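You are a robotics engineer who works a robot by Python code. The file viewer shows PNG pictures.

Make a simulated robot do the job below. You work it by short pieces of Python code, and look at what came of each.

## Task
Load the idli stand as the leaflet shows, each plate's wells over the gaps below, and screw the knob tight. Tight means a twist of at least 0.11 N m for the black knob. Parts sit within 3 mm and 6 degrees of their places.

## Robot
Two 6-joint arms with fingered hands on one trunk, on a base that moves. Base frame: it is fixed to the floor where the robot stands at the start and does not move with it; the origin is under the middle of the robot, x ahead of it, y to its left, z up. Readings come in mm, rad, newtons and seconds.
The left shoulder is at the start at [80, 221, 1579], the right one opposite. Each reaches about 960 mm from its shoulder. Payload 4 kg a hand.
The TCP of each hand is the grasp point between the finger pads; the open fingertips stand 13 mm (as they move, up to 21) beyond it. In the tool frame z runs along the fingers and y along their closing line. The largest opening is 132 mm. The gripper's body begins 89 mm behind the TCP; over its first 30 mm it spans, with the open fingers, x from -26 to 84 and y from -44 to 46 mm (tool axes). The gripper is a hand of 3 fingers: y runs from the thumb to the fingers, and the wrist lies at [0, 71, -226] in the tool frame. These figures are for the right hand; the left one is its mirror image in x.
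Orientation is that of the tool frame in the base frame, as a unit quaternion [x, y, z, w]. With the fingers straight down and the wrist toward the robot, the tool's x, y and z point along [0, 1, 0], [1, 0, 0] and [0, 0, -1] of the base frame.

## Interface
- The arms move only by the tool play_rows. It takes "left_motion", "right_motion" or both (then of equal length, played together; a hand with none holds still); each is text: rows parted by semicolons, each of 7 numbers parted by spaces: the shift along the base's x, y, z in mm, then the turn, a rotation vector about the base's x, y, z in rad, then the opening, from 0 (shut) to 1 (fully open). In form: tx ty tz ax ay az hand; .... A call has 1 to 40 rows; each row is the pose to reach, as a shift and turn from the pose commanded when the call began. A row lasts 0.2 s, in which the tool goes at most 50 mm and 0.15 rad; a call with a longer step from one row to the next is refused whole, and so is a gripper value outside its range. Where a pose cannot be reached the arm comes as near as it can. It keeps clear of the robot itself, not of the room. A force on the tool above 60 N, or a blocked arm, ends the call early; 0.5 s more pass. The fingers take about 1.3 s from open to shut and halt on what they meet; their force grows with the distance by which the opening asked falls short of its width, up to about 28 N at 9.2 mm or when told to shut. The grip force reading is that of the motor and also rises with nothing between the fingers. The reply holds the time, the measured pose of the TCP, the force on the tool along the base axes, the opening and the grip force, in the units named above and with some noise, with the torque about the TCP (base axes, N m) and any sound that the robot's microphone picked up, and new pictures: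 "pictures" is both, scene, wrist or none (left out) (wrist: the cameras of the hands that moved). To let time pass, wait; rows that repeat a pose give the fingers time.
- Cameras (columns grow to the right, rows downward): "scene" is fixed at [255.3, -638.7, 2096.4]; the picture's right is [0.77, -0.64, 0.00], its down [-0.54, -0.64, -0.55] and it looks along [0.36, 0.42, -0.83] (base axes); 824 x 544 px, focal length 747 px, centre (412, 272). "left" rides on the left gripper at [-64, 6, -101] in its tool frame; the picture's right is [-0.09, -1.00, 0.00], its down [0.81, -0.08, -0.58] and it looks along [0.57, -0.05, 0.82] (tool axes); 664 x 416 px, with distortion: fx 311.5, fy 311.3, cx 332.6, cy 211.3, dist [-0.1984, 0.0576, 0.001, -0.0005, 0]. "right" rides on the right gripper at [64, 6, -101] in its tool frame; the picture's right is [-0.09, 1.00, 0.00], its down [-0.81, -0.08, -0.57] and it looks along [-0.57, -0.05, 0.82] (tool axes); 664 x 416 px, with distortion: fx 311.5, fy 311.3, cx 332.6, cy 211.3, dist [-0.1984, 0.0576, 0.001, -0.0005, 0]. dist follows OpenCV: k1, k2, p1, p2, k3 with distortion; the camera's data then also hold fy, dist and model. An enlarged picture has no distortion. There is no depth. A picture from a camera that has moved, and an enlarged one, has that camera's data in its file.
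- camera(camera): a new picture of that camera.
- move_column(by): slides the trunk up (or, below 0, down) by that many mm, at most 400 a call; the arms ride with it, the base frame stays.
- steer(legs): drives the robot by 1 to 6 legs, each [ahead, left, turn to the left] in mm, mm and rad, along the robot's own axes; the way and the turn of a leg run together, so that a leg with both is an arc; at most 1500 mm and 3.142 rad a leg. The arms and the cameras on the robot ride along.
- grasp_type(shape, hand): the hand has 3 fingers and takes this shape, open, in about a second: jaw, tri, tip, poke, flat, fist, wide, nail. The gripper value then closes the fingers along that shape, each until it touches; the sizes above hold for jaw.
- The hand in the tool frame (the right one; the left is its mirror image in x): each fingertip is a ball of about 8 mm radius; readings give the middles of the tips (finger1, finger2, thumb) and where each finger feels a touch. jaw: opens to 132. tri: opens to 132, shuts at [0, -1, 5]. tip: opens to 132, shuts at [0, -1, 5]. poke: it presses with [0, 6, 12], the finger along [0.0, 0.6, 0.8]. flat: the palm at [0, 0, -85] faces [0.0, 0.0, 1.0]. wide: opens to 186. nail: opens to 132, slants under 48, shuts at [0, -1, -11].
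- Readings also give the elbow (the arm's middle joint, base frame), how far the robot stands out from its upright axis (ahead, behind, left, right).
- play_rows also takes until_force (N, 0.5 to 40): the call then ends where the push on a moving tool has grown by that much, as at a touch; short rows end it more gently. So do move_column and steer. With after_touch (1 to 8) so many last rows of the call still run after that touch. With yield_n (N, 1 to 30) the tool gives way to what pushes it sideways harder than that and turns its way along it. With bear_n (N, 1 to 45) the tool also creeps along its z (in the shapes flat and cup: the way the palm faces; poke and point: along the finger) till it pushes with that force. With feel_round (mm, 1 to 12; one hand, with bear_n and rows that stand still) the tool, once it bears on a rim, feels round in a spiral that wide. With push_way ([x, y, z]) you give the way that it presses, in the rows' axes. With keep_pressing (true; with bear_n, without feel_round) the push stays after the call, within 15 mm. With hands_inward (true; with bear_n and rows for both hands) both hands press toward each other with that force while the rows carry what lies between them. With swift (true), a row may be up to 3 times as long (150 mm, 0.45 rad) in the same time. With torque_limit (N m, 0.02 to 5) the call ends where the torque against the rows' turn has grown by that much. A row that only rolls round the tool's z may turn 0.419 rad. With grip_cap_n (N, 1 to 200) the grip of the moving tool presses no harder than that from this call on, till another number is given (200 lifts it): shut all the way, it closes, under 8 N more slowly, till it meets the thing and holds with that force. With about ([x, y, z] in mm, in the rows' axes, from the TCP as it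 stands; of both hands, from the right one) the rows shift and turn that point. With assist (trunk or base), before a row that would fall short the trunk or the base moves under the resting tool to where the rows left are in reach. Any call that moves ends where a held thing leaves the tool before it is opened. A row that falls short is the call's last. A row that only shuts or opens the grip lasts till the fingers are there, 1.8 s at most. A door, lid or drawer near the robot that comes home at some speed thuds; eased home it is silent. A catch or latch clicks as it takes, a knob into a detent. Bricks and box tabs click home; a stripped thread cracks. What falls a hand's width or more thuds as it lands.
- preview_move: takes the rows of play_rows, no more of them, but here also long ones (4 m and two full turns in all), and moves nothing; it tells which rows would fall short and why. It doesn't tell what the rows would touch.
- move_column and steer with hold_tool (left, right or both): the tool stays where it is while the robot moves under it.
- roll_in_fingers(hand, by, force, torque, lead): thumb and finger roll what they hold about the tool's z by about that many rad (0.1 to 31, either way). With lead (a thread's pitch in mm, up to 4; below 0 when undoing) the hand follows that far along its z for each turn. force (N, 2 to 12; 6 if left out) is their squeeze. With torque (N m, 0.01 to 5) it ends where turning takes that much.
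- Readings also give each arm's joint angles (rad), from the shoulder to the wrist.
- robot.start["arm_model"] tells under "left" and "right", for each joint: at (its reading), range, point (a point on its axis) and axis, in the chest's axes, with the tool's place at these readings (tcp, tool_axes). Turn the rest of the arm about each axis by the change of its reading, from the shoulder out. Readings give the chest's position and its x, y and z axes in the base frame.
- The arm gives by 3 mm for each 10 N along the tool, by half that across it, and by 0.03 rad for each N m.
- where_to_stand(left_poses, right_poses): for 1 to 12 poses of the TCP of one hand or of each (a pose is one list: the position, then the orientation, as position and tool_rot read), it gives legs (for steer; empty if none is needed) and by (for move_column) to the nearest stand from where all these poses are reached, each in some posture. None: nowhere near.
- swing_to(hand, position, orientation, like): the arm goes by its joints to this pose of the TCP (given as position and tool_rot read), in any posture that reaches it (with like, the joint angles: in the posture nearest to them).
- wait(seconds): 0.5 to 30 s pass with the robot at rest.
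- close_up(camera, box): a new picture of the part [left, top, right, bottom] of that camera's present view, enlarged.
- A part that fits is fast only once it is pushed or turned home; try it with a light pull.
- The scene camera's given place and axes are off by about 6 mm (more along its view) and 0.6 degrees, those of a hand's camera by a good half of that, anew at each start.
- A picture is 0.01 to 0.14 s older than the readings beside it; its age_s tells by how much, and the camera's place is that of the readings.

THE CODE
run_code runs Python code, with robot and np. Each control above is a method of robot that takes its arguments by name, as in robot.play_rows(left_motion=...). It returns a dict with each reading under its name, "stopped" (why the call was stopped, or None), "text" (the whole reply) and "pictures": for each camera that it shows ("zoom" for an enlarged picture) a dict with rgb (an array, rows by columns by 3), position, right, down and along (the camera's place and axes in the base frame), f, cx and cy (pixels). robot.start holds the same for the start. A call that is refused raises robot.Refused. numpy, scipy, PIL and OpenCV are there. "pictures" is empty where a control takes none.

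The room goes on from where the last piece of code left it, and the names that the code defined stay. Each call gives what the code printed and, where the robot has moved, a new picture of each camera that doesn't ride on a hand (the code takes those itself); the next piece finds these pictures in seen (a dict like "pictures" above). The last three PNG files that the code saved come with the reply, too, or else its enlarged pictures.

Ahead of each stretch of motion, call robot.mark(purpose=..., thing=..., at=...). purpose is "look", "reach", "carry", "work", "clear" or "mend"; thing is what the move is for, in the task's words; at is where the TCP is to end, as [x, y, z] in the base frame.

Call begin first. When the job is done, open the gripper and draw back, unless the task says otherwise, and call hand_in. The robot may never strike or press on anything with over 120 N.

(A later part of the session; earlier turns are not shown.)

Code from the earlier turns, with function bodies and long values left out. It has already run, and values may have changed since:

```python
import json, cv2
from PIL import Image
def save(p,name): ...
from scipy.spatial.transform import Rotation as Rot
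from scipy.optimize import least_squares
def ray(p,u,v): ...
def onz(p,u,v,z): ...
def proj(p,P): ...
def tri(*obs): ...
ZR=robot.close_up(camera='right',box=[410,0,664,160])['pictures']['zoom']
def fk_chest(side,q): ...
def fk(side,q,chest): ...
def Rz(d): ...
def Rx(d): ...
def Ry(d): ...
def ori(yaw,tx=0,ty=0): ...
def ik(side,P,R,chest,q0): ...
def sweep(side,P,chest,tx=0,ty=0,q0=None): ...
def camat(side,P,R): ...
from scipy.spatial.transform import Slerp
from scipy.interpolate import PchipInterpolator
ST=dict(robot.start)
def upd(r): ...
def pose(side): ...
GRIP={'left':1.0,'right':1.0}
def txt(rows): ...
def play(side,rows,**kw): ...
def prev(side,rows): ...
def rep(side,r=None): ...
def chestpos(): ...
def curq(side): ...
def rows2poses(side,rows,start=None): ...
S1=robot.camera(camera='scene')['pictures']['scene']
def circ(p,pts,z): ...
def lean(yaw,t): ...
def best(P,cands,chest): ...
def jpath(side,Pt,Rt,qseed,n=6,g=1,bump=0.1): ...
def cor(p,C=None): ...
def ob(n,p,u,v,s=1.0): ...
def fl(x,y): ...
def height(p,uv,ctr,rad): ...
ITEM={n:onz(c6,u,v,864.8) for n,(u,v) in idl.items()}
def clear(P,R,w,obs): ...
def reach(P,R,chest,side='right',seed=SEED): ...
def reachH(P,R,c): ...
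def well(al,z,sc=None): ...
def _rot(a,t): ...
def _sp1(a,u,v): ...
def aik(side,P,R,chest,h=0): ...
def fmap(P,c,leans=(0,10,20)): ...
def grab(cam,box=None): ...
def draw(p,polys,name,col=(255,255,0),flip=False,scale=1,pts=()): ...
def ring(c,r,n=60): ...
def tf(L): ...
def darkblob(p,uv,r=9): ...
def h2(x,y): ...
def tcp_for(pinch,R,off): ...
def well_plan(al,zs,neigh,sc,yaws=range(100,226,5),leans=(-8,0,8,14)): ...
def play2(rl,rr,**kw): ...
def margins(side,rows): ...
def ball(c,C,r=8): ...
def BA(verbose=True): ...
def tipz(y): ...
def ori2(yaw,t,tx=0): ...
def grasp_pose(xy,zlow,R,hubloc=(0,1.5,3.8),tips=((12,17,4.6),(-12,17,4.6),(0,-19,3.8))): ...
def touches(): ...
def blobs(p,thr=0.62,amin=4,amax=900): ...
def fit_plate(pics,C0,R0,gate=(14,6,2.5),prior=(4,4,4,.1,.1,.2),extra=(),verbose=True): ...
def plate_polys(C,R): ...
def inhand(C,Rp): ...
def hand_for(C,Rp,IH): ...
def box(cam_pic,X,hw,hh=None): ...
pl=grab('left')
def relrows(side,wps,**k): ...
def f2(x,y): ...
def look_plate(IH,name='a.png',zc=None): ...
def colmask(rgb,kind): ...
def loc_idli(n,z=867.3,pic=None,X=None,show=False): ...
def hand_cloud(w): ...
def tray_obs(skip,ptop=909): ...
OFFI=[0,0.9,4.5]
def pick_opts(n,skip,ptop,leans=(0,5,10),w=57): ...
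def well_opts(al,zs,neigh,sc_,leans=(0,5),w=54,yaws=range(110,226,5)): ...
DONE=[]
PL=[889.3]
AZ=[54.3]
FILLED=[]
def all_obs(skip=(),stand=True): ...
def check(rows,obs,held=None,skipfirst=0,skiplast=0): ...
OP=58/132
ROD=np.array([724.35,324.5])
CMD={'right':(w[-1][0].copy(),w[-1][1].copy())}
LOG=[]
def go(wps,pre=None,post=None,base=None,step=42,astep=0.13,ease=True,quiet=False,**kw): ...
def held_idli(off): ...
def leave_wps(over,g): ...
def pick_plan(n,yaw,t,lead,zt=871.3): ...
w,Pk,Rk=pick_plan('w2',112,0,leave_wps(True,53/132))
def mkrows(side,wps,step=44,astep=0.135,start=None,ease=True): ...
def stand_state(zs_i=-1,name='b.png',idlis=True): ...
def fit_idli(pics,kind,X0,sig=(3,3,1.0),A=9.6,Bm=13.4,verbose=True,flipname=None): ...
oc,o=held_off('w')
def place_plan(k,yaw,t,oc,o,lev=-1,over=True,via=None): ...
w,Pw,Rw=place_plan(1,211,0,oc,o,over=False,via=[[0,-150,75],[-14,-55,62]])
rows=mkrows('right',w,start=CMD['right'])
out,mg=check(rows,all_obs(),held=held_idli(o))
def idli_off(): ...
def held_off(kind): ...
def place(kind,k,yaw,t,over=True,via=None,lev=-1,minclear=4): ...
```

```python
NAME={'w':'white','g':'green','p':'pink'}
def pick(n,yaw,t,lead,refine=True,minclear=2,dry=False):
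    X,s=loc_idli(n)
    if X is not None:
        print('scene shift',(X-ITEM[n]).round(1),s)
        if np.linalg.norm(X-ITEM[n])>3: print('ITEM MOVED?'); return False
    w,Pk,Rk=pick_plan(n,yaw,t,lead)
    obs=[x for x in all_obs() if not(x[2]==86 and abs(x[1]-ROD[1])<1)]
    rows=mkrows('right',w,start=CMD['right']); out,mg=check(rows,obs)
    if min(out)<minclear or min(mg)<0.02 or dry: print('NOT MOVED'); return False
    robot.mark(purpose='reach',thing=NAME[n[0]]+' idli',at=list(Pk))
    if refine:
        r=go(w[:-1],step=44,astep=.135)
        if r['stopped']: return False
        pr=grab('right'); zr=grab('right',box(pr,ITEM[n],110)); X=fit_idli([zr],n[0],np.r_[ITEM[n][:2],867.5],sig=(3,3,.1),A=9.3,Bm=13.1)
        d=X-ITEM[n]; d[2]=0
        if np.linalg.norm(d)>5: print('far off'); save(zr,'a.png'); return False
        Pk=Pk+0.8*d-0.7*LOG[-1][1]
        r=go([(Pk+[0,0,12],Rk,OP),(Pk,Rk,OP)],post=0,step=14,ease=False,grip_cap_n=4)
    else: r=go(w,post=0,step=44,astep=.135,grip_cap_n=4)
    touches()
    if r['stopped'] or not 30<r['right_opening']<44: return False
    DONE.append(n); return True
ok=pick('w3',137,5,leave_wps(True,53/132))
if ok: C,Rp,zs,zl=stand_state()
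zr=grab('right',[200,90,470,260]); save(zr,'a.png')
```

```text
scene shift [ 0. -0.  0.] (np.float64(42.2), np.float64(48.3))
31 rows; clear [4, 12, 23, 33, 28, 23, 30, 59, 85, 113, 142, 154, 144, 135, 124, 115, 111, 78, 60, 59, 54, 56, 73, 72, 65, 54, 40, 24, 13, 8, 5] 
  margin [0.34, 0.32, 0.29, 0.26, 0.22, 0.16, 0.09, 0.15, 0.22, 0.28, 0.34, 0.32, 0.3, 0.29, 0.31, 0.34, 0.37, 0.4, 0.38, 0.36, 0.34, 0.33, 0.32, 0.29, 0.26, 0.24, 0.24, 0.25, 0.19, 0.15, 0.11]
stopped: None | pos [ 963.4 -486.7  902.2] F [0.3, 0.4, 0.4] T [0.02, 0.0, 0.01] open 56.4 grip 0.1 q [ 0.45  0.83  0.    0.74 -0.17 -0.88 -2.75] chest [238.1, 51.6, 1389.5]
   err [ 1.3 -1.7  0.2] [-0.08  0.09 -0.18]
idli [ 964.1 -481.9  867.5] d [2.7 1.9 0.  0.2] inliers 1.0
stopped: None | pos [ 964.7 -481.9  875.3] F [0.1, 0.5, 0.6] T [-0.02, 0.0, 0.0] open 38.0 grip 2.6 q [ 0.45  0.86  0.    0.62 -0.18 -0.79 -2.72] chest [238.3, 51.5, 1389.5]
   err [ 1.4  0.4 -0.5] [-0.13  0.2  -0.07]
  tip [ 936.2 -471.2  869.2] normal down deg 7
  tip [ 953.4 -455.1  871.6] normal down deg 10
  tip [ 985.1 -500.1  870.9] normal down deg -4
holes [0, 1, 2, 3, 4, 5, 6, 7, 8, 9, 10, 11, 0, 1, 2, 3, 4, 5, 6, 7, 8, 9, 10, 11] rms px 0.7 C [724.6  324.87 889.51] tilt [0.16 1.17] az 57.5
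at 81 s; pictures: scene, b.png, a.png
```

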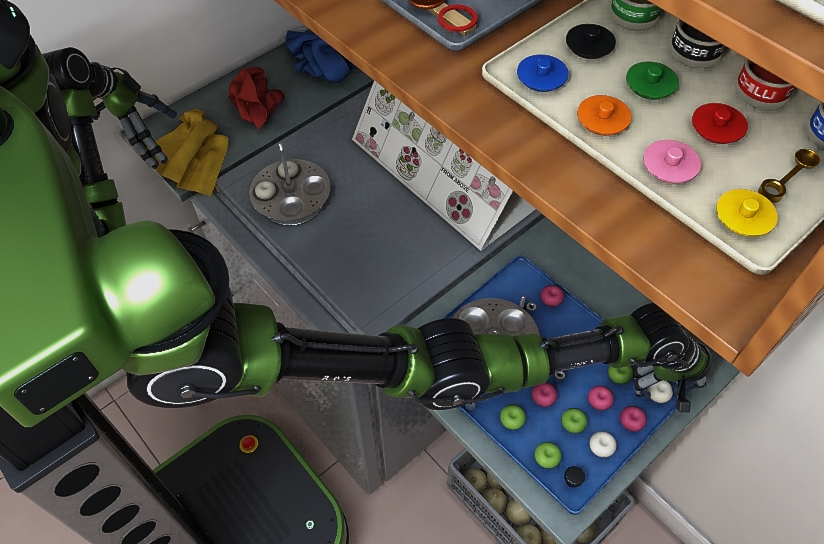

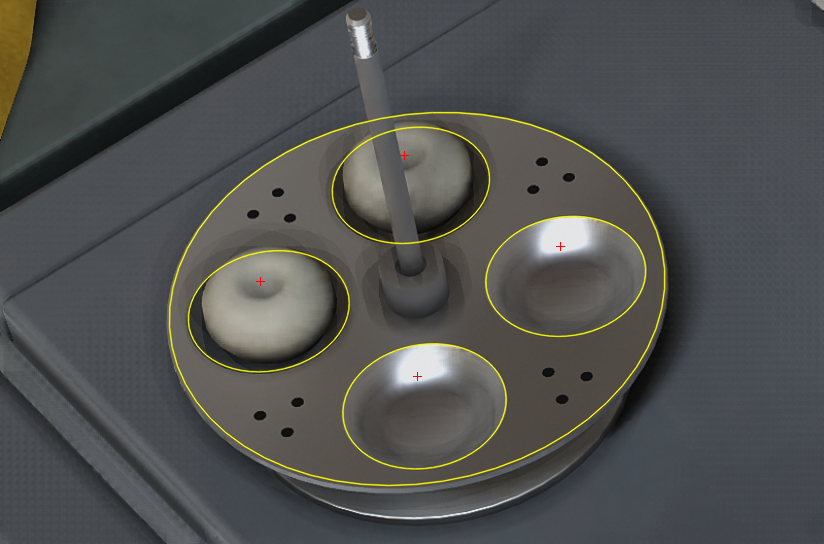

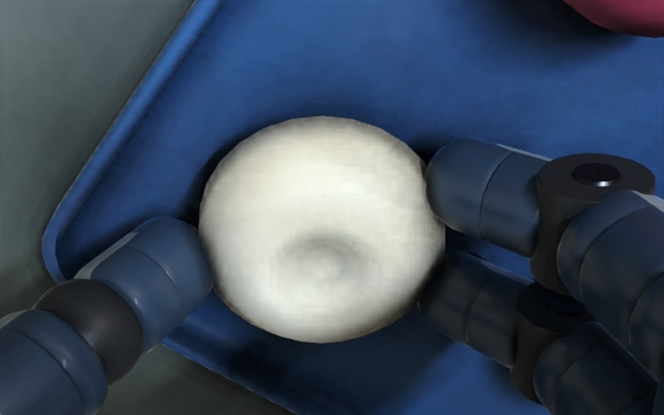

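```python
ok=place('w',3,206,5,over=False,via=[[8,-55,62]])
```

```text
idli [ 963.2 -483.7  867.5] d [ 0.6 -1.5 -0.  -0.4] inliers 0.85
tips [2.1 1.3 4.7] camera [ 3.  -0.2  7.6]
27 rows; clear [9, 16, 30, 47, 57, 67, 73, 52, 34, 31, 34, 57, 71, 89, 114, 122, 126, 130, 133, 123, 90, 59, 35, 21, 17, 11, 10] 
  margin [0.18, 0.26, 0.25, 0.26, 0.29, 0.32, 0.33, 0.34, 0.36, 0.38, 0.41, 0.44, 0.43, 0.41, 0.41, 0.42, 0.46, 0.42, 0.35, 0.29, 0.21, 0.18, 0.22, 0.25, 0.27, 0.27, 0.28]
stopped: None | pos [768.2 297.9 907.7] F [0.5, -0.7, -0.7] T [0.04, 0.04, -0.02] open 38.3 grip 3.9 q [-0.81  0.56  0.    1.23 -0.18 -1.12 -2.73] chest [237.8, 53.7, 1391.2]
   err [ 1.3 -1.2  0.8] [-0.01  0.01  0.03]
  tip [748.8 274.9 901.6] normal down deg 2
  tip [739.2 296.9 904. ] normal down deg 1
  tip [792.4 310.5 903.3] normal down deg 2
off well [ 1.3 -1.2]
at 89 s; pictures: scene, a.png
```

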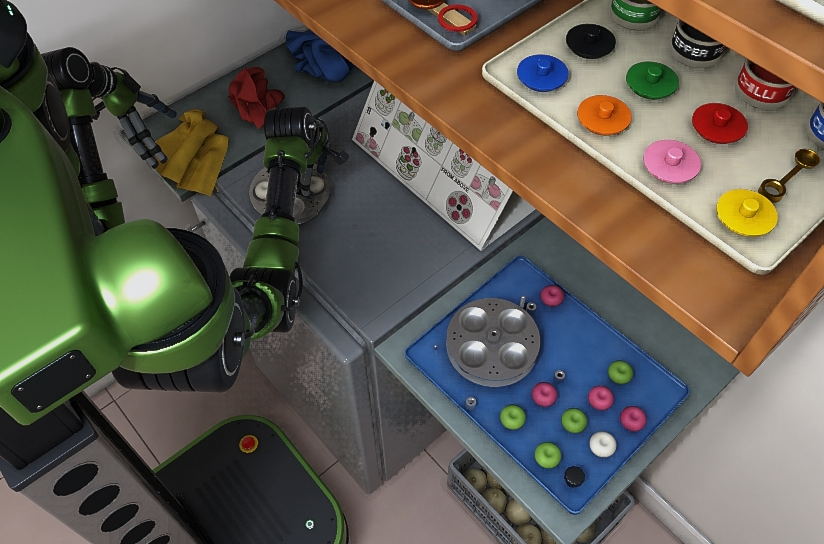

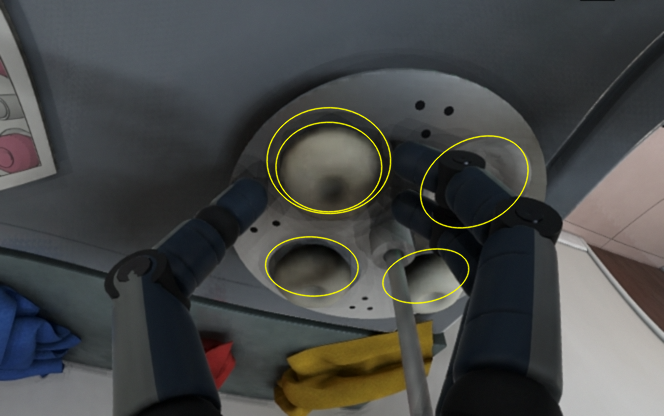

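```python
obs=tray_obs(DONE+['w4'],909)
for t in (0,5,8):
    s=[]
    for y in list(range(20,55,4))+list(range(128,150,3)):
        R=lean(y,t); P=tcp_for([*ITEM['w4'][:2],871.3],R,OFFI)
        m=min(aik('right',P,R,chestpos())[1],aik('right',P+[0,0,60],R,chestpos())[1])
        s.append(f"{y}:{min(clear(P+[0,0,dz],R,57,obs) for dz in (0,8,20,45)):.0f}({m:.2f})")
    print(t,' '.join(s))
pick('w4',40,5,leave_wps(False,53/132),dry=True)
```

```text
0 20:5(-0.15) 24:6(-0.12) 28:7(-0.09) 32:9(-0.06) 36:10(-0.03) 40:8(0.00) 44:5(0.04) 48:3(0.07) 52:1(0.11) 128:-4(0.22) 131:-2(0.16) 134:-1(0.11) 137:0(0.05) 140:2(-0.00) 143:4(-0.06) 146:6(-0.12) 149:7(-0.10)
5 20:6(-0.14) 24:7(-0.11) 28:8(-0.07) 32:9(-0.04) 36:10(-0.01) 40:7(0.03) 44:5(0.06) 48:2(0.10) 52:-0(0.14) 128:-4(0.22) 131:-2(0.17) 134:-1(0.11) 137:0(0.05) 140:2(-0.01) 143:4(-0.07) 146:5(-0.13) 149:7(-0.10)
8 20:7(-0.12) 24:7(-0.09) 28:8(-0.06) 32:10(-0.03) 36:10(0.01) 40:7(0.05) 44:4(0.08) 48:2(0.12) 52:-1(0.16) 128:-4(0.22) 131:-2(0.17) 134:-1(0.11) 137:0(0.05) 140:2(-0.02) 143:4(-0.08) 146:6(-0.13) 149:7(-0.10)
scene shift [-0.  0.  0.] (np.float64(43.4), np.float64(47.7))
29 rows; clear [6, 15, 30, 53, 74, 99, 115, 112, 111, 111, 114, 90, 78, 66, 48, 47, 36, 35, 42, 63, 65, 72, 65, 53, 41, 25, 13, 8, 6] 
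  margin [0.26, 0.24, 0.2, 0.28, 0.34, 0.4, 0.45, 0.45, 0.4, 0.36, 0.33, 0.3, 0.26, 0.24, 0.21, 0.19, 0.16, 0.14, 0.11, 0.09, 0.07, 0.05, 0.04, 0.03, 0.03, 0.08, 0.11, 0.14, 0.16]
NOT MOVED
at 89 s; pictures: 155_zoom.png
```

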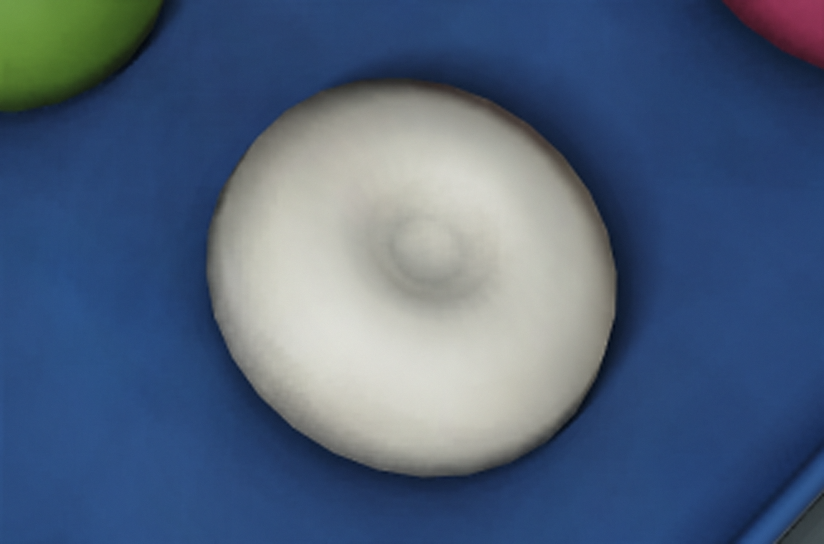

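```python
w,Pk,Rk=pick_plan('w4',41,5,leave_wps(False,53/132))
r=robot.preview_move(right_motion=txt(mkrows('right',w,start=CMD['right']))); print(r['text'])
if 'every row' in r['text']:
    ok=pick('w4',41,5,leave_wps(False,53/132))
    if ok: C,Rp,zs,zl=stand_state()
    zr=grab('right',[200,90,470,260]); save(zr,'a.png')
```

```text
every row is in reach
right fingertips at the last pose, as now bent (base frame): [[824.0, -454.0, 870.0], [840.0, -472.0, 872.0], [780.0, -509.0, 872.0]]
scene shift [-0.  0.  0.] (np.float64(43.4), np.float64(47.7))
29 rows; clear [6, 15, 30, 53, 73, 98, 115, 112, 111, 111, 114, 91, 78, 67, 49, 47, 36, 35, 42, 62, 65, 71, 65, 53, 41, 25, 13, 8, 6] 
  margin [0.26, 0.24, 0.2, 0.28, 0.34, 0.4, 0.45, 0.45, 0.4, 0.37, 0.33, 0.3, 0.27, 0.24, 0.21, 0.19, 0.17, 0.14, 0.12, 0.1, 0.07, 0.06, 0.05, 0.04, 0.04, 0.09, 0.12, 0.15, 0.16]
stopped: None | pos [ 806.7 -486.7  902.9] F [0.7, 0.0, 0.6] T [-0.01, 0.0, 0.03] open 56.8 grip 0.0 q [ 0.45  0.61  0.    1.15 -0.71 -1.91 -1.33] chest [238.8, 52.0, 1389.6]
   err [ 0.7 -1.8  0.9] [0.04 0.07 0.18]
idli [ 807.8 -485.2  867.5] d [ 0.6 -0.8 -0.  -0.2] inliers 0.92
stopped: None | pos [ 805.6 -485.7  876. ] F [0.8, -1.1, 0.2] T [0.0, 0.05, 0.02] open 37.5 grip 4.3 q [ 0.45  0.6   0.    1.08 -0.7  -1.85 -1.28] chest [238.8, 52.0, 1389.6]
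   err [-0.3 -1.4  0.7] [0.04 0.07 0.18]
  tip [ 818.8 -459.4  869.9] normal down deg 3
  tip [ 834.3 -478.1  872.1] normal down deg 8
  tip [ 785.1 -504.5  872.6] normal down deg 14
holes [0, 1, 2, 3, 4, 5, 6, 7, 8, 9, 10, 11, 0, 1, 2, 3, 4, 5, 6, 7, 8, 9, 10, 11] rms px 0.68 C [724.54 324.54 889.24] tilt [-0.08 -0.28] az 57.48
at 97 s; pictures: scene, b.png, a.png
```

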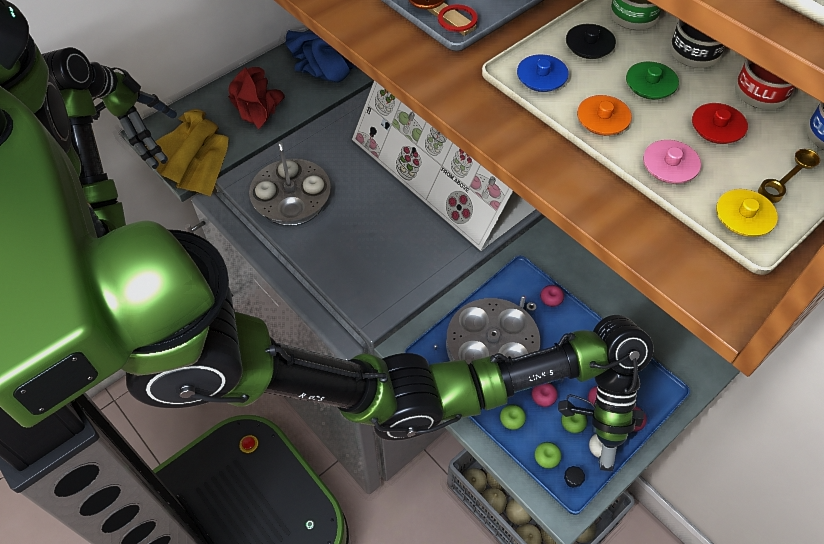

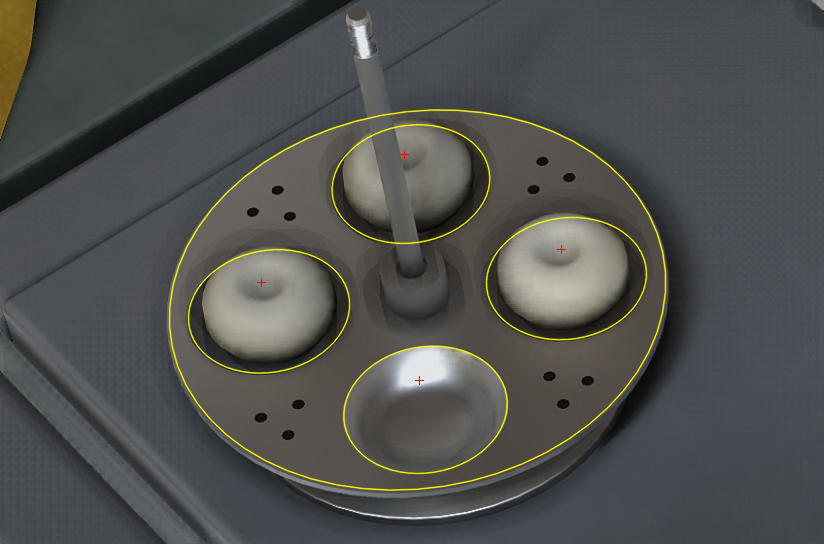

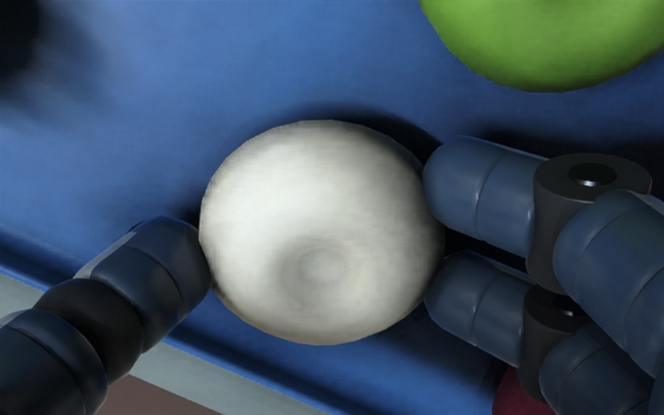

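```python
ok=place('w',2,160,5,over=False,via=[[10,-55,62]])
zsA=grab('scene',box(S1,ITEM['spA'],24,16)); draw(zsA,[ring(ITEM['spA'],9)],'b.png')
zsB=grab('scene',box(S1,ITEM['spB'],24,16)); draw(zsB,[ring(ITEM['spB'],9)],'c.png')
```

```text
idli [ 804.7 -485.8  867.5] d [-1.8 -0.5 -0.  -0.7] inliers 0.81
tips [0.1 0.9 4.5] camera [ 1.2 -0.7  8.4]
29 rows; clear [8, 14, 28, 43, 53, 63, 70, 63, 56, 40, 31, 30, 34, 52, 68, 76, 95, 122, 127, 132, 145, 115, 89, 64, 41, 28, 22, 18, 18] 
  margin [0.12, 0.08, 0.01, 0.02, 0.03, 0.05, 0.07, 0.09, 0.12, 0.15, 0.17, 0.2, 0.22, 0.25, 0.28, 0.31, 0.35, 0.38, 0.4, 0.37, 0.34, 0.32, 0.3, 0.3, 0.33, 0.36, 0.39, 0.42, 0.43]
NOT MOVED
at 97 s; pictures: b.png, c.png
```

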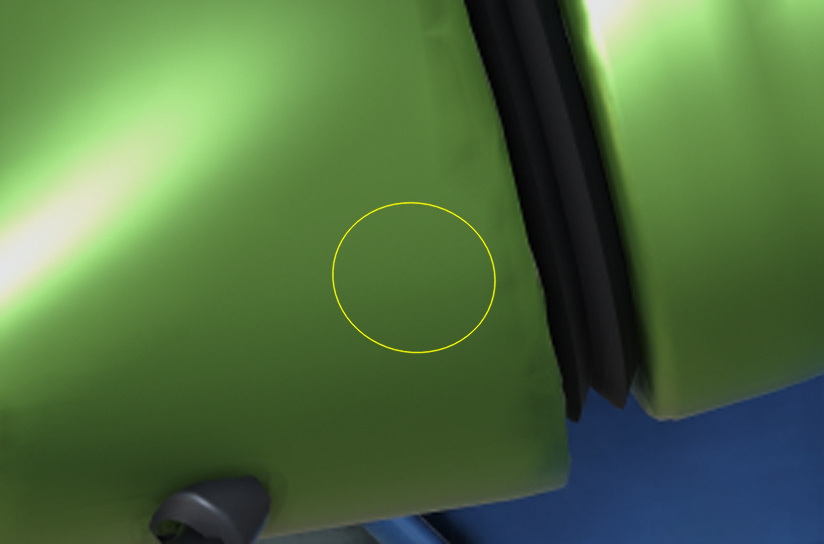

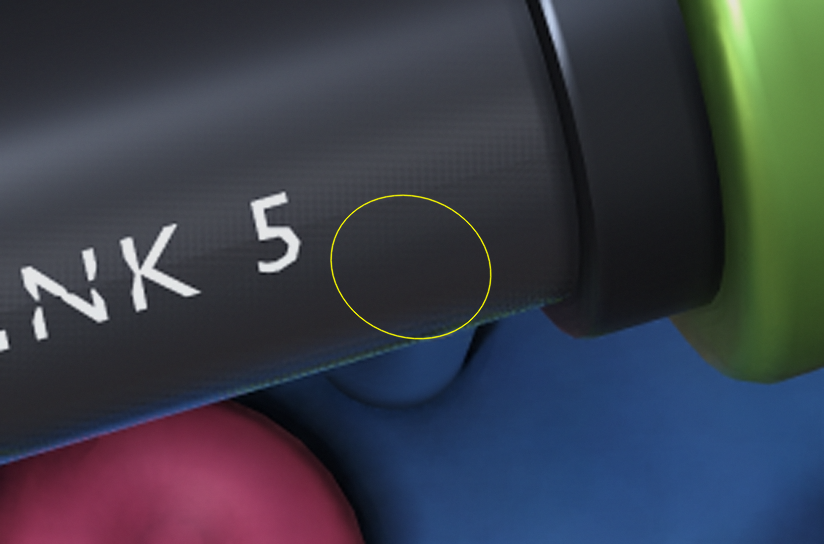

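```python
_pp=place_plan
def place_plan(k,yaw,t,oc,o,lev=-1,over=True,via=None):
    w,Pw,Rw=_pp(k,yaw,t,oc,o,lev,over,via); P0,R0=CMD['right']; y0=np.degrees(np.arctan2(R0[1,1],R0[0,1]))%360
    if y0<70: w[1]=(w[1][0],Rz(12)@R0,0)
    return w,Pw,Rw
ok=place('w',2,160,5,over=False,via=[[10,-55,62]])
zsA=grab('scene',box(S1,ITEM['spA'],24,16)); draw(zsA,[ring(ITEM['spA'],9)],'b.png')
zsB=grab('scene',box(S1,ITEM['spB'],24,16)); draw(zsB,[ring(ITEM['spB'],9)],'c.png')
```

```text
idli [ 804.7 -485.8  867.5] d [-1.8 -0.6 -0.  -0.7] inliers 0.8
tips [0.1 0.9 4.5] camera [ 1.2 -0.7  8.4]
28 rows; clear [8, 14, 27, 40, 52, 65, 63, 51, 37, 30, 30, 38, 58, 68, 77, 96, 121, 127, 131, 146, 116, 90, 65, 41, 28, 22, 18, 18] 
  margin [0.12, 0.1, 0.11, 0.11, 0.09, 0.07, 0.09, 0.1, 0.13, 0.15, 0.18, 0.21, 0.24, 0.27, 0.31, 0.34, 0.38, 0.4, 0.37, 0.34, 0.32, 0.3, 0.3, 0.33, 0.36, 0.39, 0.42, 0.43]
stopped: None | pos [699.2 281.7 906.7] F [-0.1, -0.4, 0.2] T [-0.02, -0.03, 0.01] open 36.9 grip 3.8 q [-0.98  0.49  0.    1.35 -0.66 -1.57 -1.88] chest [238.0, 55.5, 1390.4]
   err [ 2.1  0.1 -0.2] [-0.4  -0.03 -0.05]
  tip [671.2 279.2 900.5] normal down deg 8
  tip [678.7 303.2 902.7] normal down deg 13
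  tip [725.5 272.7 903.3] normal down deg 14
off well [2.1 0. ]
at 105 s; pictures: scene, a.png, b.png, c.png
```

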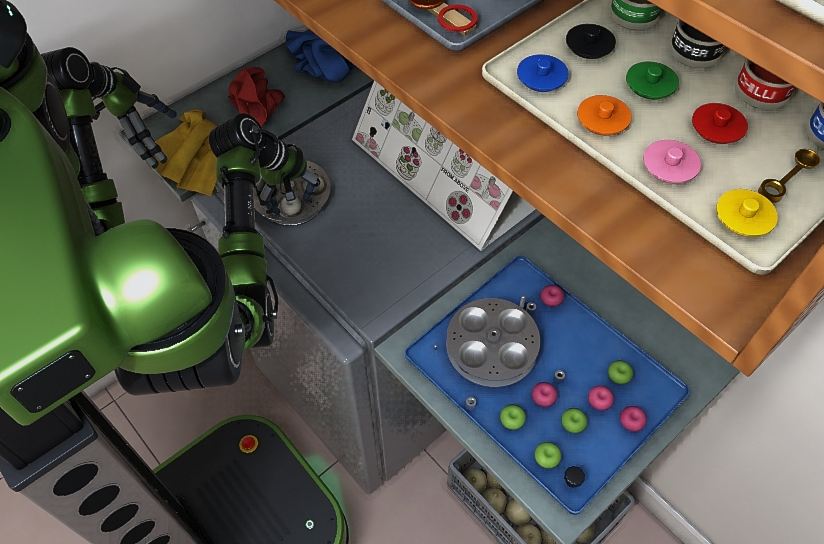

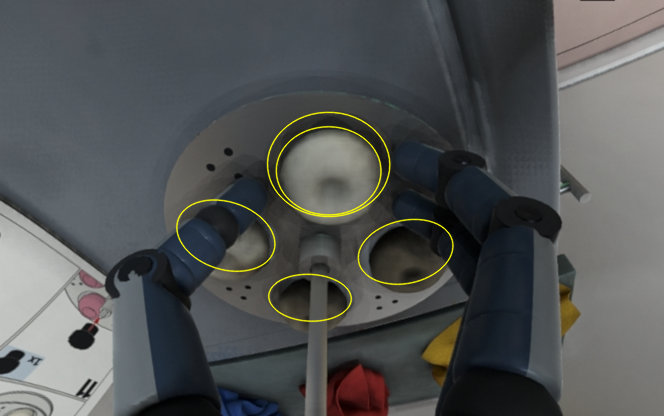

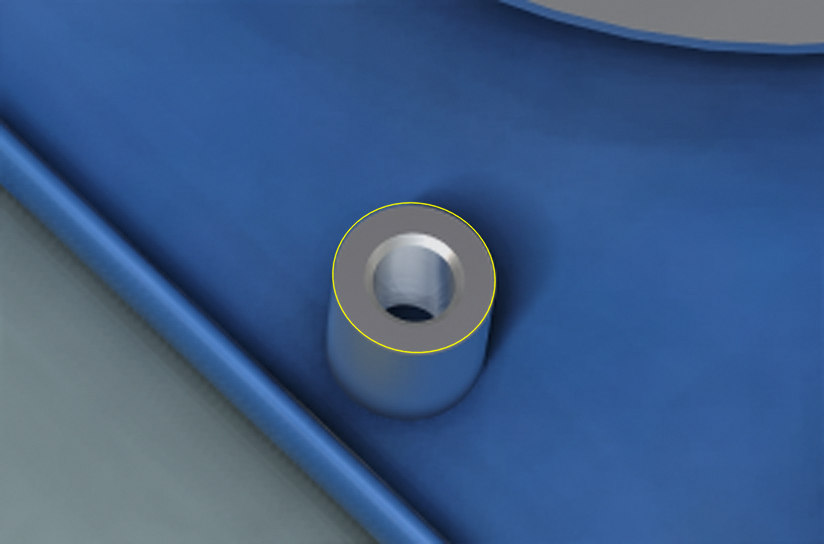

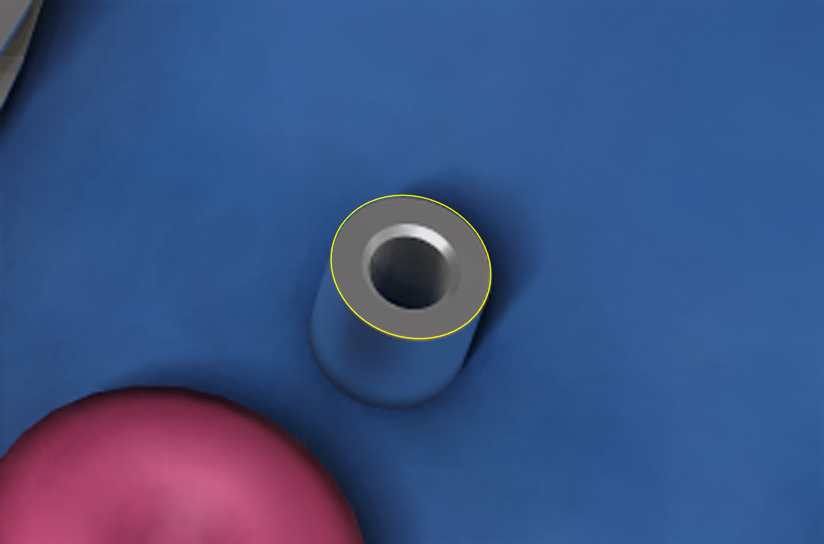

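```python
OS=30/132; OFFS=[0,1.8,4.6]
for n in('spB','spA'):
    obs=tray_obs(DONE+[n],909)
    print(n,' '.join(f"{y}:{min(clear(tcp_for([*ITEM[n][:2],866.5],lean(y,0),OFFS)+[0,0,dz],lean(y,0),30,obs) for dz in (0,8,20,45)):.0f}({aik('right',ITEM[n]+[0,0,60],lean(y,0),chestpos())[1]:.2f})" for y in range(60,150,8)))
def sp_plan(n,yaw,lead,zt=866.8):
    Rk=lean(yaw,0); Pk=tcp_for([*ITEM[n][:2],zt],Rk,OFFS); z0=lead[-1][0][2]
    w=list(lead)+[([815,30,max(985,min(z0,1030))],lean(155,0),40/132),([(Pk[0]*2+815)/3,Pk[1]+100,972],lean((yaw*2+140)/3,0),OS),(Pk+[0,5,62],Rk,OS),(Pk+[0,0,24],Rk,OS),(Pk,Rk,OS)]
    return w,Pk,Rk
def noplate(obs): return [x for x in obs if not(x[2]==86 and abs(x[1]-ROD[1])<1)]
w,Pk,Rk=sp_plan('spB',84,leave_wps(False,53/132)); rows=mkrows('right',w,start=CMD['right']); out,mg=check(rows,noplate(all_obs(['spB'])))
```

```text
spB 60:5(0.01) 68:5(0.09) 76:3(0.16) 84:1(0.23) 92:1(0.31) 100:1(0.38) 108:3(0.44) 116:2(0.51) 124:1(0.53) 132:-3(0.39) 140:-6(0.25) 148:-8(0.11)
spA 60:-8(-0.20) 68:-6(-0.12) 76:-3(-0.04) 84:1(0.04) 92:5(0.12) 100:10(0.20) 108:13(0.27) 116:12(0.34) 124:13(0.41) 132:14(0.39) 140:16(0.27) 148:14(0.13)
23 rows; clear [4, 13, 28, 44, 61, 91, 127, 124, 116, 115, 103, 81, 70, 51, 41, 34, 38, 41, 26, 16, 7, 3, 2] 
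  margin [0.41, 0.37, 0.33, 0.3, 0.3, 0.31, 0.33, 0.34, 0.35, 0.31, 0.28, 0.26, 0.23, 0.22, 0.2, 0.19, 0.2, 0.22, 0.24, 0.29, 0.32, 0.34, 0.36]
at 105 s; pictures: none, as the robot has not moved
```

```python
cA=cor(zsA); cZ=cor(ZR)
def plane(c,a,b):
    o,d1=ray(c,*a); _,d2=ray(c,*b); n=np.cross(d1,d2); return n/np.linalg.norm(n),o
n1,o1=plane(cA,(10,145),(420,535)); n2,o2=plane(cZ,(27,50),(20,380))
print(np.linalg.solve(np.array([n1,n2,[0,1,0]]),[n1@o1,n2@o2,-279]))
n1,o1=plane(cA,(0,122),(440,540)); n2,o2=plane(cZ,(36,50),(29,380))
print(np.linalg.solve(np.array([n1,n2,[0,1,0]]),[n1@o1,n2@o2,-279]))
print('spA bottom',height(cA,(410,416),ITEM['spA'][:2],9),'spB bottom',height(cor(zsB),(390,407),ITEM['spB'][:2],9))
```

```text
[ 665.92  -279.     874.362]
[ 671.679 -279.     861.233]
spA bottom 855.6 spB bottom 854.4
at 105 s; pictures: none, as the robot has not moved
```

```python
def top_fit(p,X0,r=9,rin=4.5):
    return None
w,Pk,Rk=sp_plan('spB',69,leave_wps(False,53/132)); w[-3]=(w[-3][0],lean(74,0),OS)
rows=mkrows('right',w,start=CMD['right']); out,mg=check(rows,noplate(all_obs(['spB'])))
if min(out)>=3 and min(mg)>.03:
    robot.mark(purpose='reach',thing='spacer',at=list(Pk))
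    r=go(w[:-1],step=44,astep=.135); print(r['right_fingertips'])
    pr=grab('right'); zr=grab('right',box(pr,ITEM['spB'],70)); draw(zr,[ring(ITEM['spB'],9),ring(ITEM['spB'],5.5),ring(ITEM['spB']-[0,0,18],9)],'a.png',scale=2)
    C,Rp,zs,zl=stand_state()
```

```text
24 rows; clear [4, 13, 28, 44, 63, 94, 130, 123, 116, 115, 107, 86, 75, 63, 52, 44, 36, 37, 42, 27, 17, 10, 7, 6] 
  margin [0.41, 0.37, 0.32, 0.3, 0.3, 0.31, 0.33, 0.34, 0.34, 0.31, 0.27, 0.24, 0.2, 0.17, 0.14, 0.12, 0.1, 0.11, 0.13, 0.14, 0.16, 0.18, 0.2, 0.22]
stopped: None | pos [ 844.  -348.   894.3] F [-0.7, 0.1, 0.1] T [0.02, -0.03, 0.0] open 29.5 grip 0.2 q [ 0.2   0.53  0.    1.26 -0.72 -1.84 -1.59] chest [239.2, 52.3, 1390.8]
   err [-1.4 -0.5 -1.1] [0.04 0.23 0.27]
[[12.0, 23.1, 6.0], [-11.8, 22.8, 6.6], [-0.1, -23.9, 4.0]]
holes [0, 1, 2, 3, 4, 5, 6, 7, 8, 9, 10, 11, 0, 1, 2, 3, 4, 5, 6, 7, 8, 9, 10, 11] rms px 0.19 C [724.52 324.72 888.69] tilt [-0.05 -0.23] az 57.52
at 111 s; pictures: scene, a.png, b.png
```

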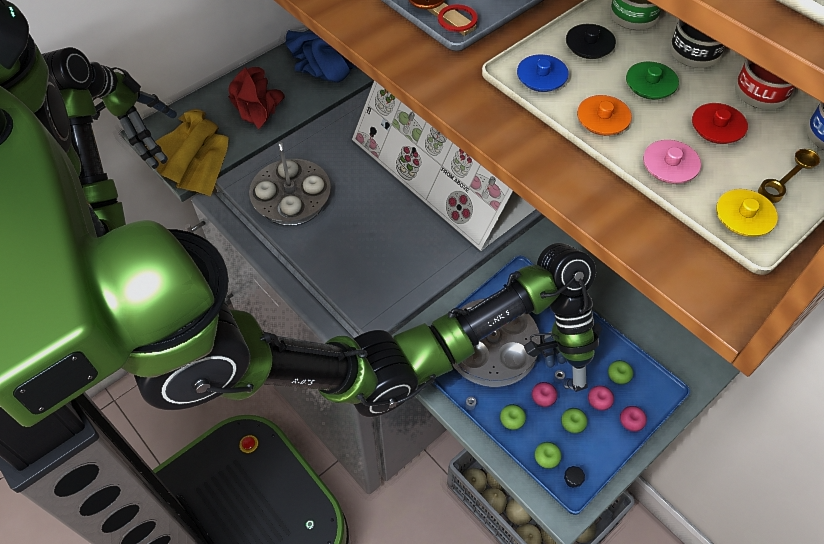

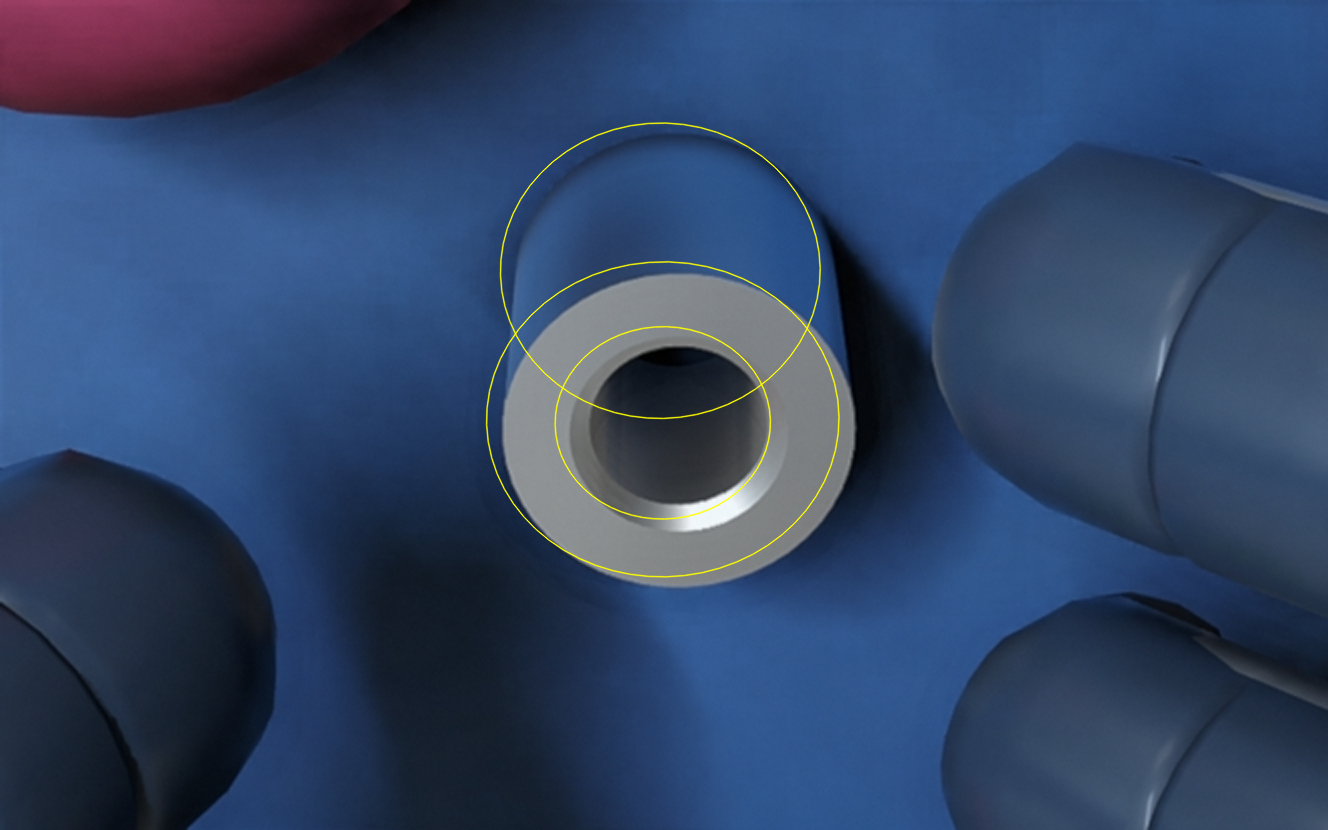

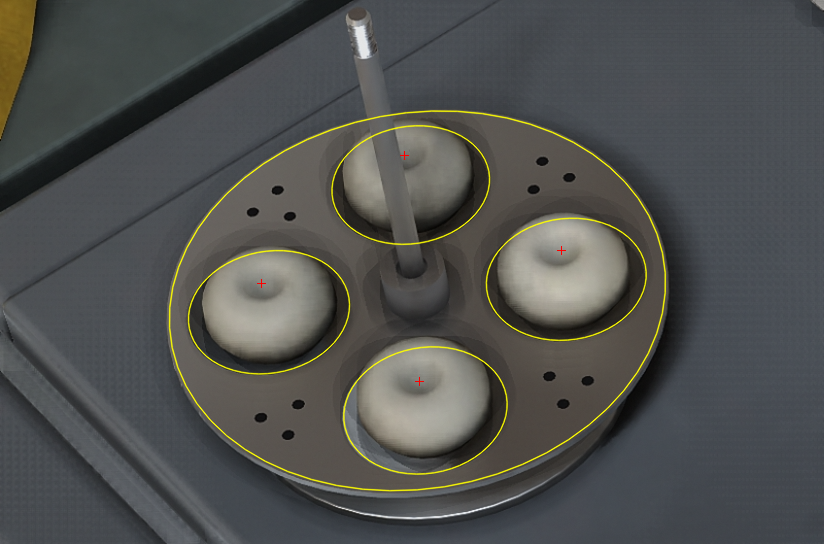

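```python
def wells_view(C,Rp,ks=range(4),name='a.png'):
    ims=[]
    for cam,ref,hw in(('scene',S1,22),('left',pl,40)):
        row=[]
        for k in ks:
            X=C+Rp@[51*np.cos(k*np.pi/2),51*np.sin(k*np.pi/2),0]
            p=grab(cam,box(ref,X+[0,0,5],hw,hw*.66)); c=cor(p)
            t=np.linspace(0,2*np.pi,72); d=X-c['position']; d/=np.linalg.norm(d); a=np.cross(d,[0,0,1.]); a/=np.linalg.norm(a); b=np.cross(d,a)
            sil=[]
            for th in t:
                n=np.cos(th)*a+np.sin(th)*b; h=np.r_[n[:2],0]; sil.append(X+[0,0,ZEQ]+9.3*h/np.linalg.norm(h)+13.3*n)
            draw(p,[np.array(sil),ring(X,27.5)],'t.png',pts=[X+[0,0,ZEQ+11]],flip=cam=='left')
            im=Image.open('t.png'); W,Hh=im.size; s=min(W,Hh); row.append(np.array(im.crop(((W-s*1.15)//2,0,(W+s*1.15)//2,Hh)).resize((400,348),Image.LANCZOS)))
        ims.append(np.hstack(row))
    import os; os.remove('t.png'); Image.fromarray(np.vstack(ims)).save(name)
ZEQ=4.0
wells_view(C,Rp)
```

```text
at 111 s; pictures: a.png
```

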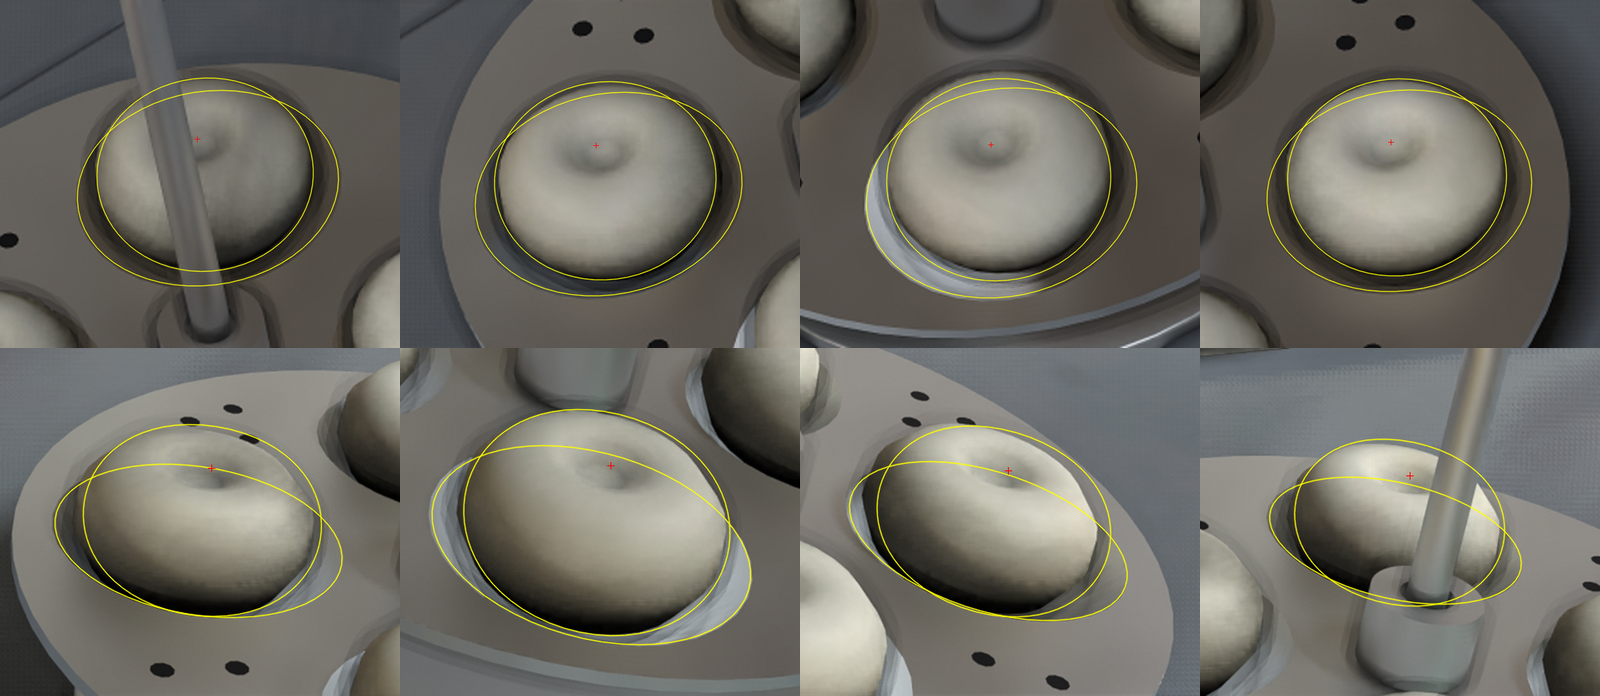

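```python
from scipy.ndimage import map_coordinates, gaussian_filter, gaussian_filter1d
def measure_idli(X,pics,A=10.0,Bm=12.6,zeq=3.5,angs=None,verbose=False,name=None):
    rowsA=[];b=[];dbg=[]
    for p in pics:
        c=cor(p); img=[gaussian_filter(p['rgb'][...,k].astype(float),1.0) for k in range(3)]
        d=X-c['position']; d/=np.linalg.norm(d); a=np.cross(d,[0,0,1.]); a/=np.linalg.norm(a); bb=np.cross(a,d); pts=[]
        for th in np.radians(np.arange(0,360,6)):
            n=np.cos(th)*a+np.sin(th)*bb; h=np.r_[n[:2],0]; S=X+[0,0,zeq]+A*h/np.linalg.norm(h)+Bm*n
            v=S-c['position']; v/=np.linalg.norm(v); n=n-v*(n@v); n/=np.linalg.norm(n); h=np.r_[n[:2],0]; S=X+[0,0,zeq]+A*h/np.linalg.norm(h)+Bm*n
            s=np.arange(-3.6,3.61,.1); uv=proj(c,S+np.outer(s,n))
            pr_=np.array([map_coordinates(im,[uv[:,1],uv[:,0]],order=1,mode='nearest') for im in img])
            g=np.linalg.norm(gaussian_filter1d(np.log(pr_+12),1.5,axis=1,order=1),axis=0); i=g[3:-3].argmax()+3
            if g[i]>0.02: rowsA.append(np.r_[n,1.,abs(n[2])]); b.append(s[i]); pts.append(S+s[i]*n)
        dbg.append((p,pts))
    Aa=np.array(rowsA); b=np.array(b)
    best=None
    for x0 in ([0,0],[1.5,1.5],[-1.5,1.5],[1.5,-1.5],[-1.5,-1.5]):
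        s=least_squares(lambda x:np.r_[(Aa@x-b)/.25,x[2]/.7,x[3]/.3,x[4]/.7],np.r_[x0,0,0,0],loss='cauchy')
        if best is None or s.cost<best.cost: best=s
    return best.x,float((np.abs(best.fun[:-3])<2).mean()),dbg
def idli_errors(C,Rp,ks=range(4)):
    out=[]
    for k in ks:
        X=C+Rp@[51*np.cos(k*np.pi/2),51*np.sin(k*np.pi/2),0]
        pics=[grab('scene',box(S1,X+[0,0,5],22,14.5)),grab('left',box(pl,X+[0,0,5],40,26))]
        x,fr,dbg=measure_idli(X,pics); print(k,'offset',x[:3].round(2),'|xy|',round(float(np.hypot(*x[:2])),2),'shape',x[3:].round(2),'inl',round(fr,2)); out.append((x,dbg))
    return out
E=idli_errors(C,Rp)
for (p,pts),nm in zip(E[2][1],('a.png','b.png')): draw(p,[],nm,pts=pts)
```

```text
0 offset [ 0.46  1.52 -0.08] |xy| 1.59 shape [-0.1  -0.07] inl 0.68
1 offset [ 1.13 -0.08 -0.34] |xy| 1.14 shape [ 0.16 -0.24] inl 0.82
2 offset [1.38 2.13 0.39] |xy| 2.54 shape [-0.04 -0.27] inl 0.72
3 offset [ 0.18  1.11 -0.12] |xy| 1.12 shape [ 0.01 -0.35] inl 0.81
at 111 s; pictures: a.png, b.png
```

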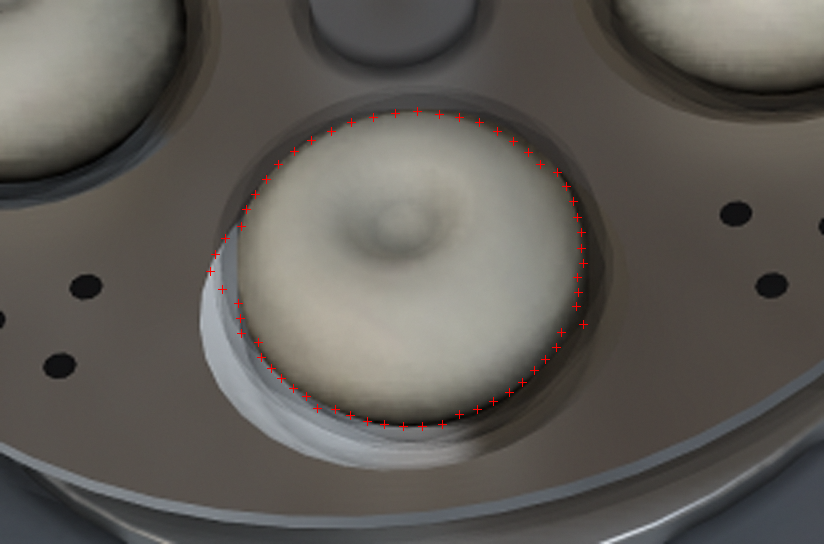

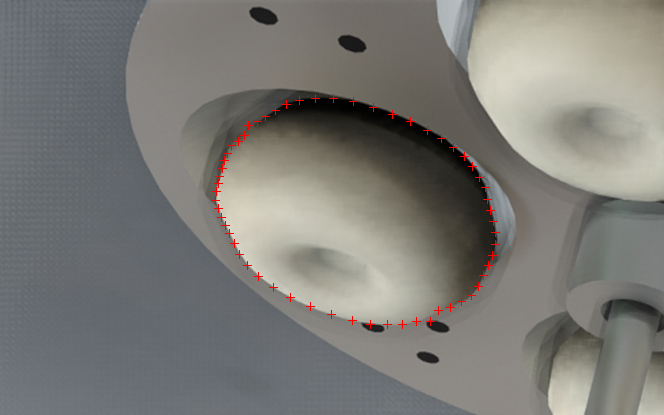

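```python
Pk2=Pk+[0.96,0.54,0.6]-0.7*LOG[-1][1]
r=go([(Pk2+[0,0,11],Rk,OS),(Pk2,Rk,OS)],post=0,step=13,ease=False,grip_cap_n=6); touches(); print(r['right_fingertips'])
zr=grab('right',[260,140,410,260]); P,R=pose('right'); Xs=ITEM['spB']+[.96,.54,0]
draw(zr,[ring(Xs,9),ring(Xs,5.5),ring(Xs-[0,0,18],9)],'a.png',scale=2)
```

```text
stopped: None | pos [ 847.9 -348.5  873. ] F [-0.7, -1.0, -0.8] T [-0.03, -0.02, 0.0] open 10.0 grip 6.0 q [ 0.2   0.53  0.    1.19 -0.71 -1.79 -1.54] chest [239.3, 52.2, 1390.8]
   err [ 0.5 -1.9  0.2] [0.04 0.23 0.27]
  tip [ 839.8 -332.9  868.5] normal down deg 4
  tip [ 863.3 -342.3  868.3] normal down deg 1
  tip [ 842.4 -361.   869.4] normal down deg 2
[[13.1, 11.7, 4.5], [-12.2, 11.2, 4.6], [0.7, -13.6, 3.6]]
at 113 s; pictures: scene, a.png
```

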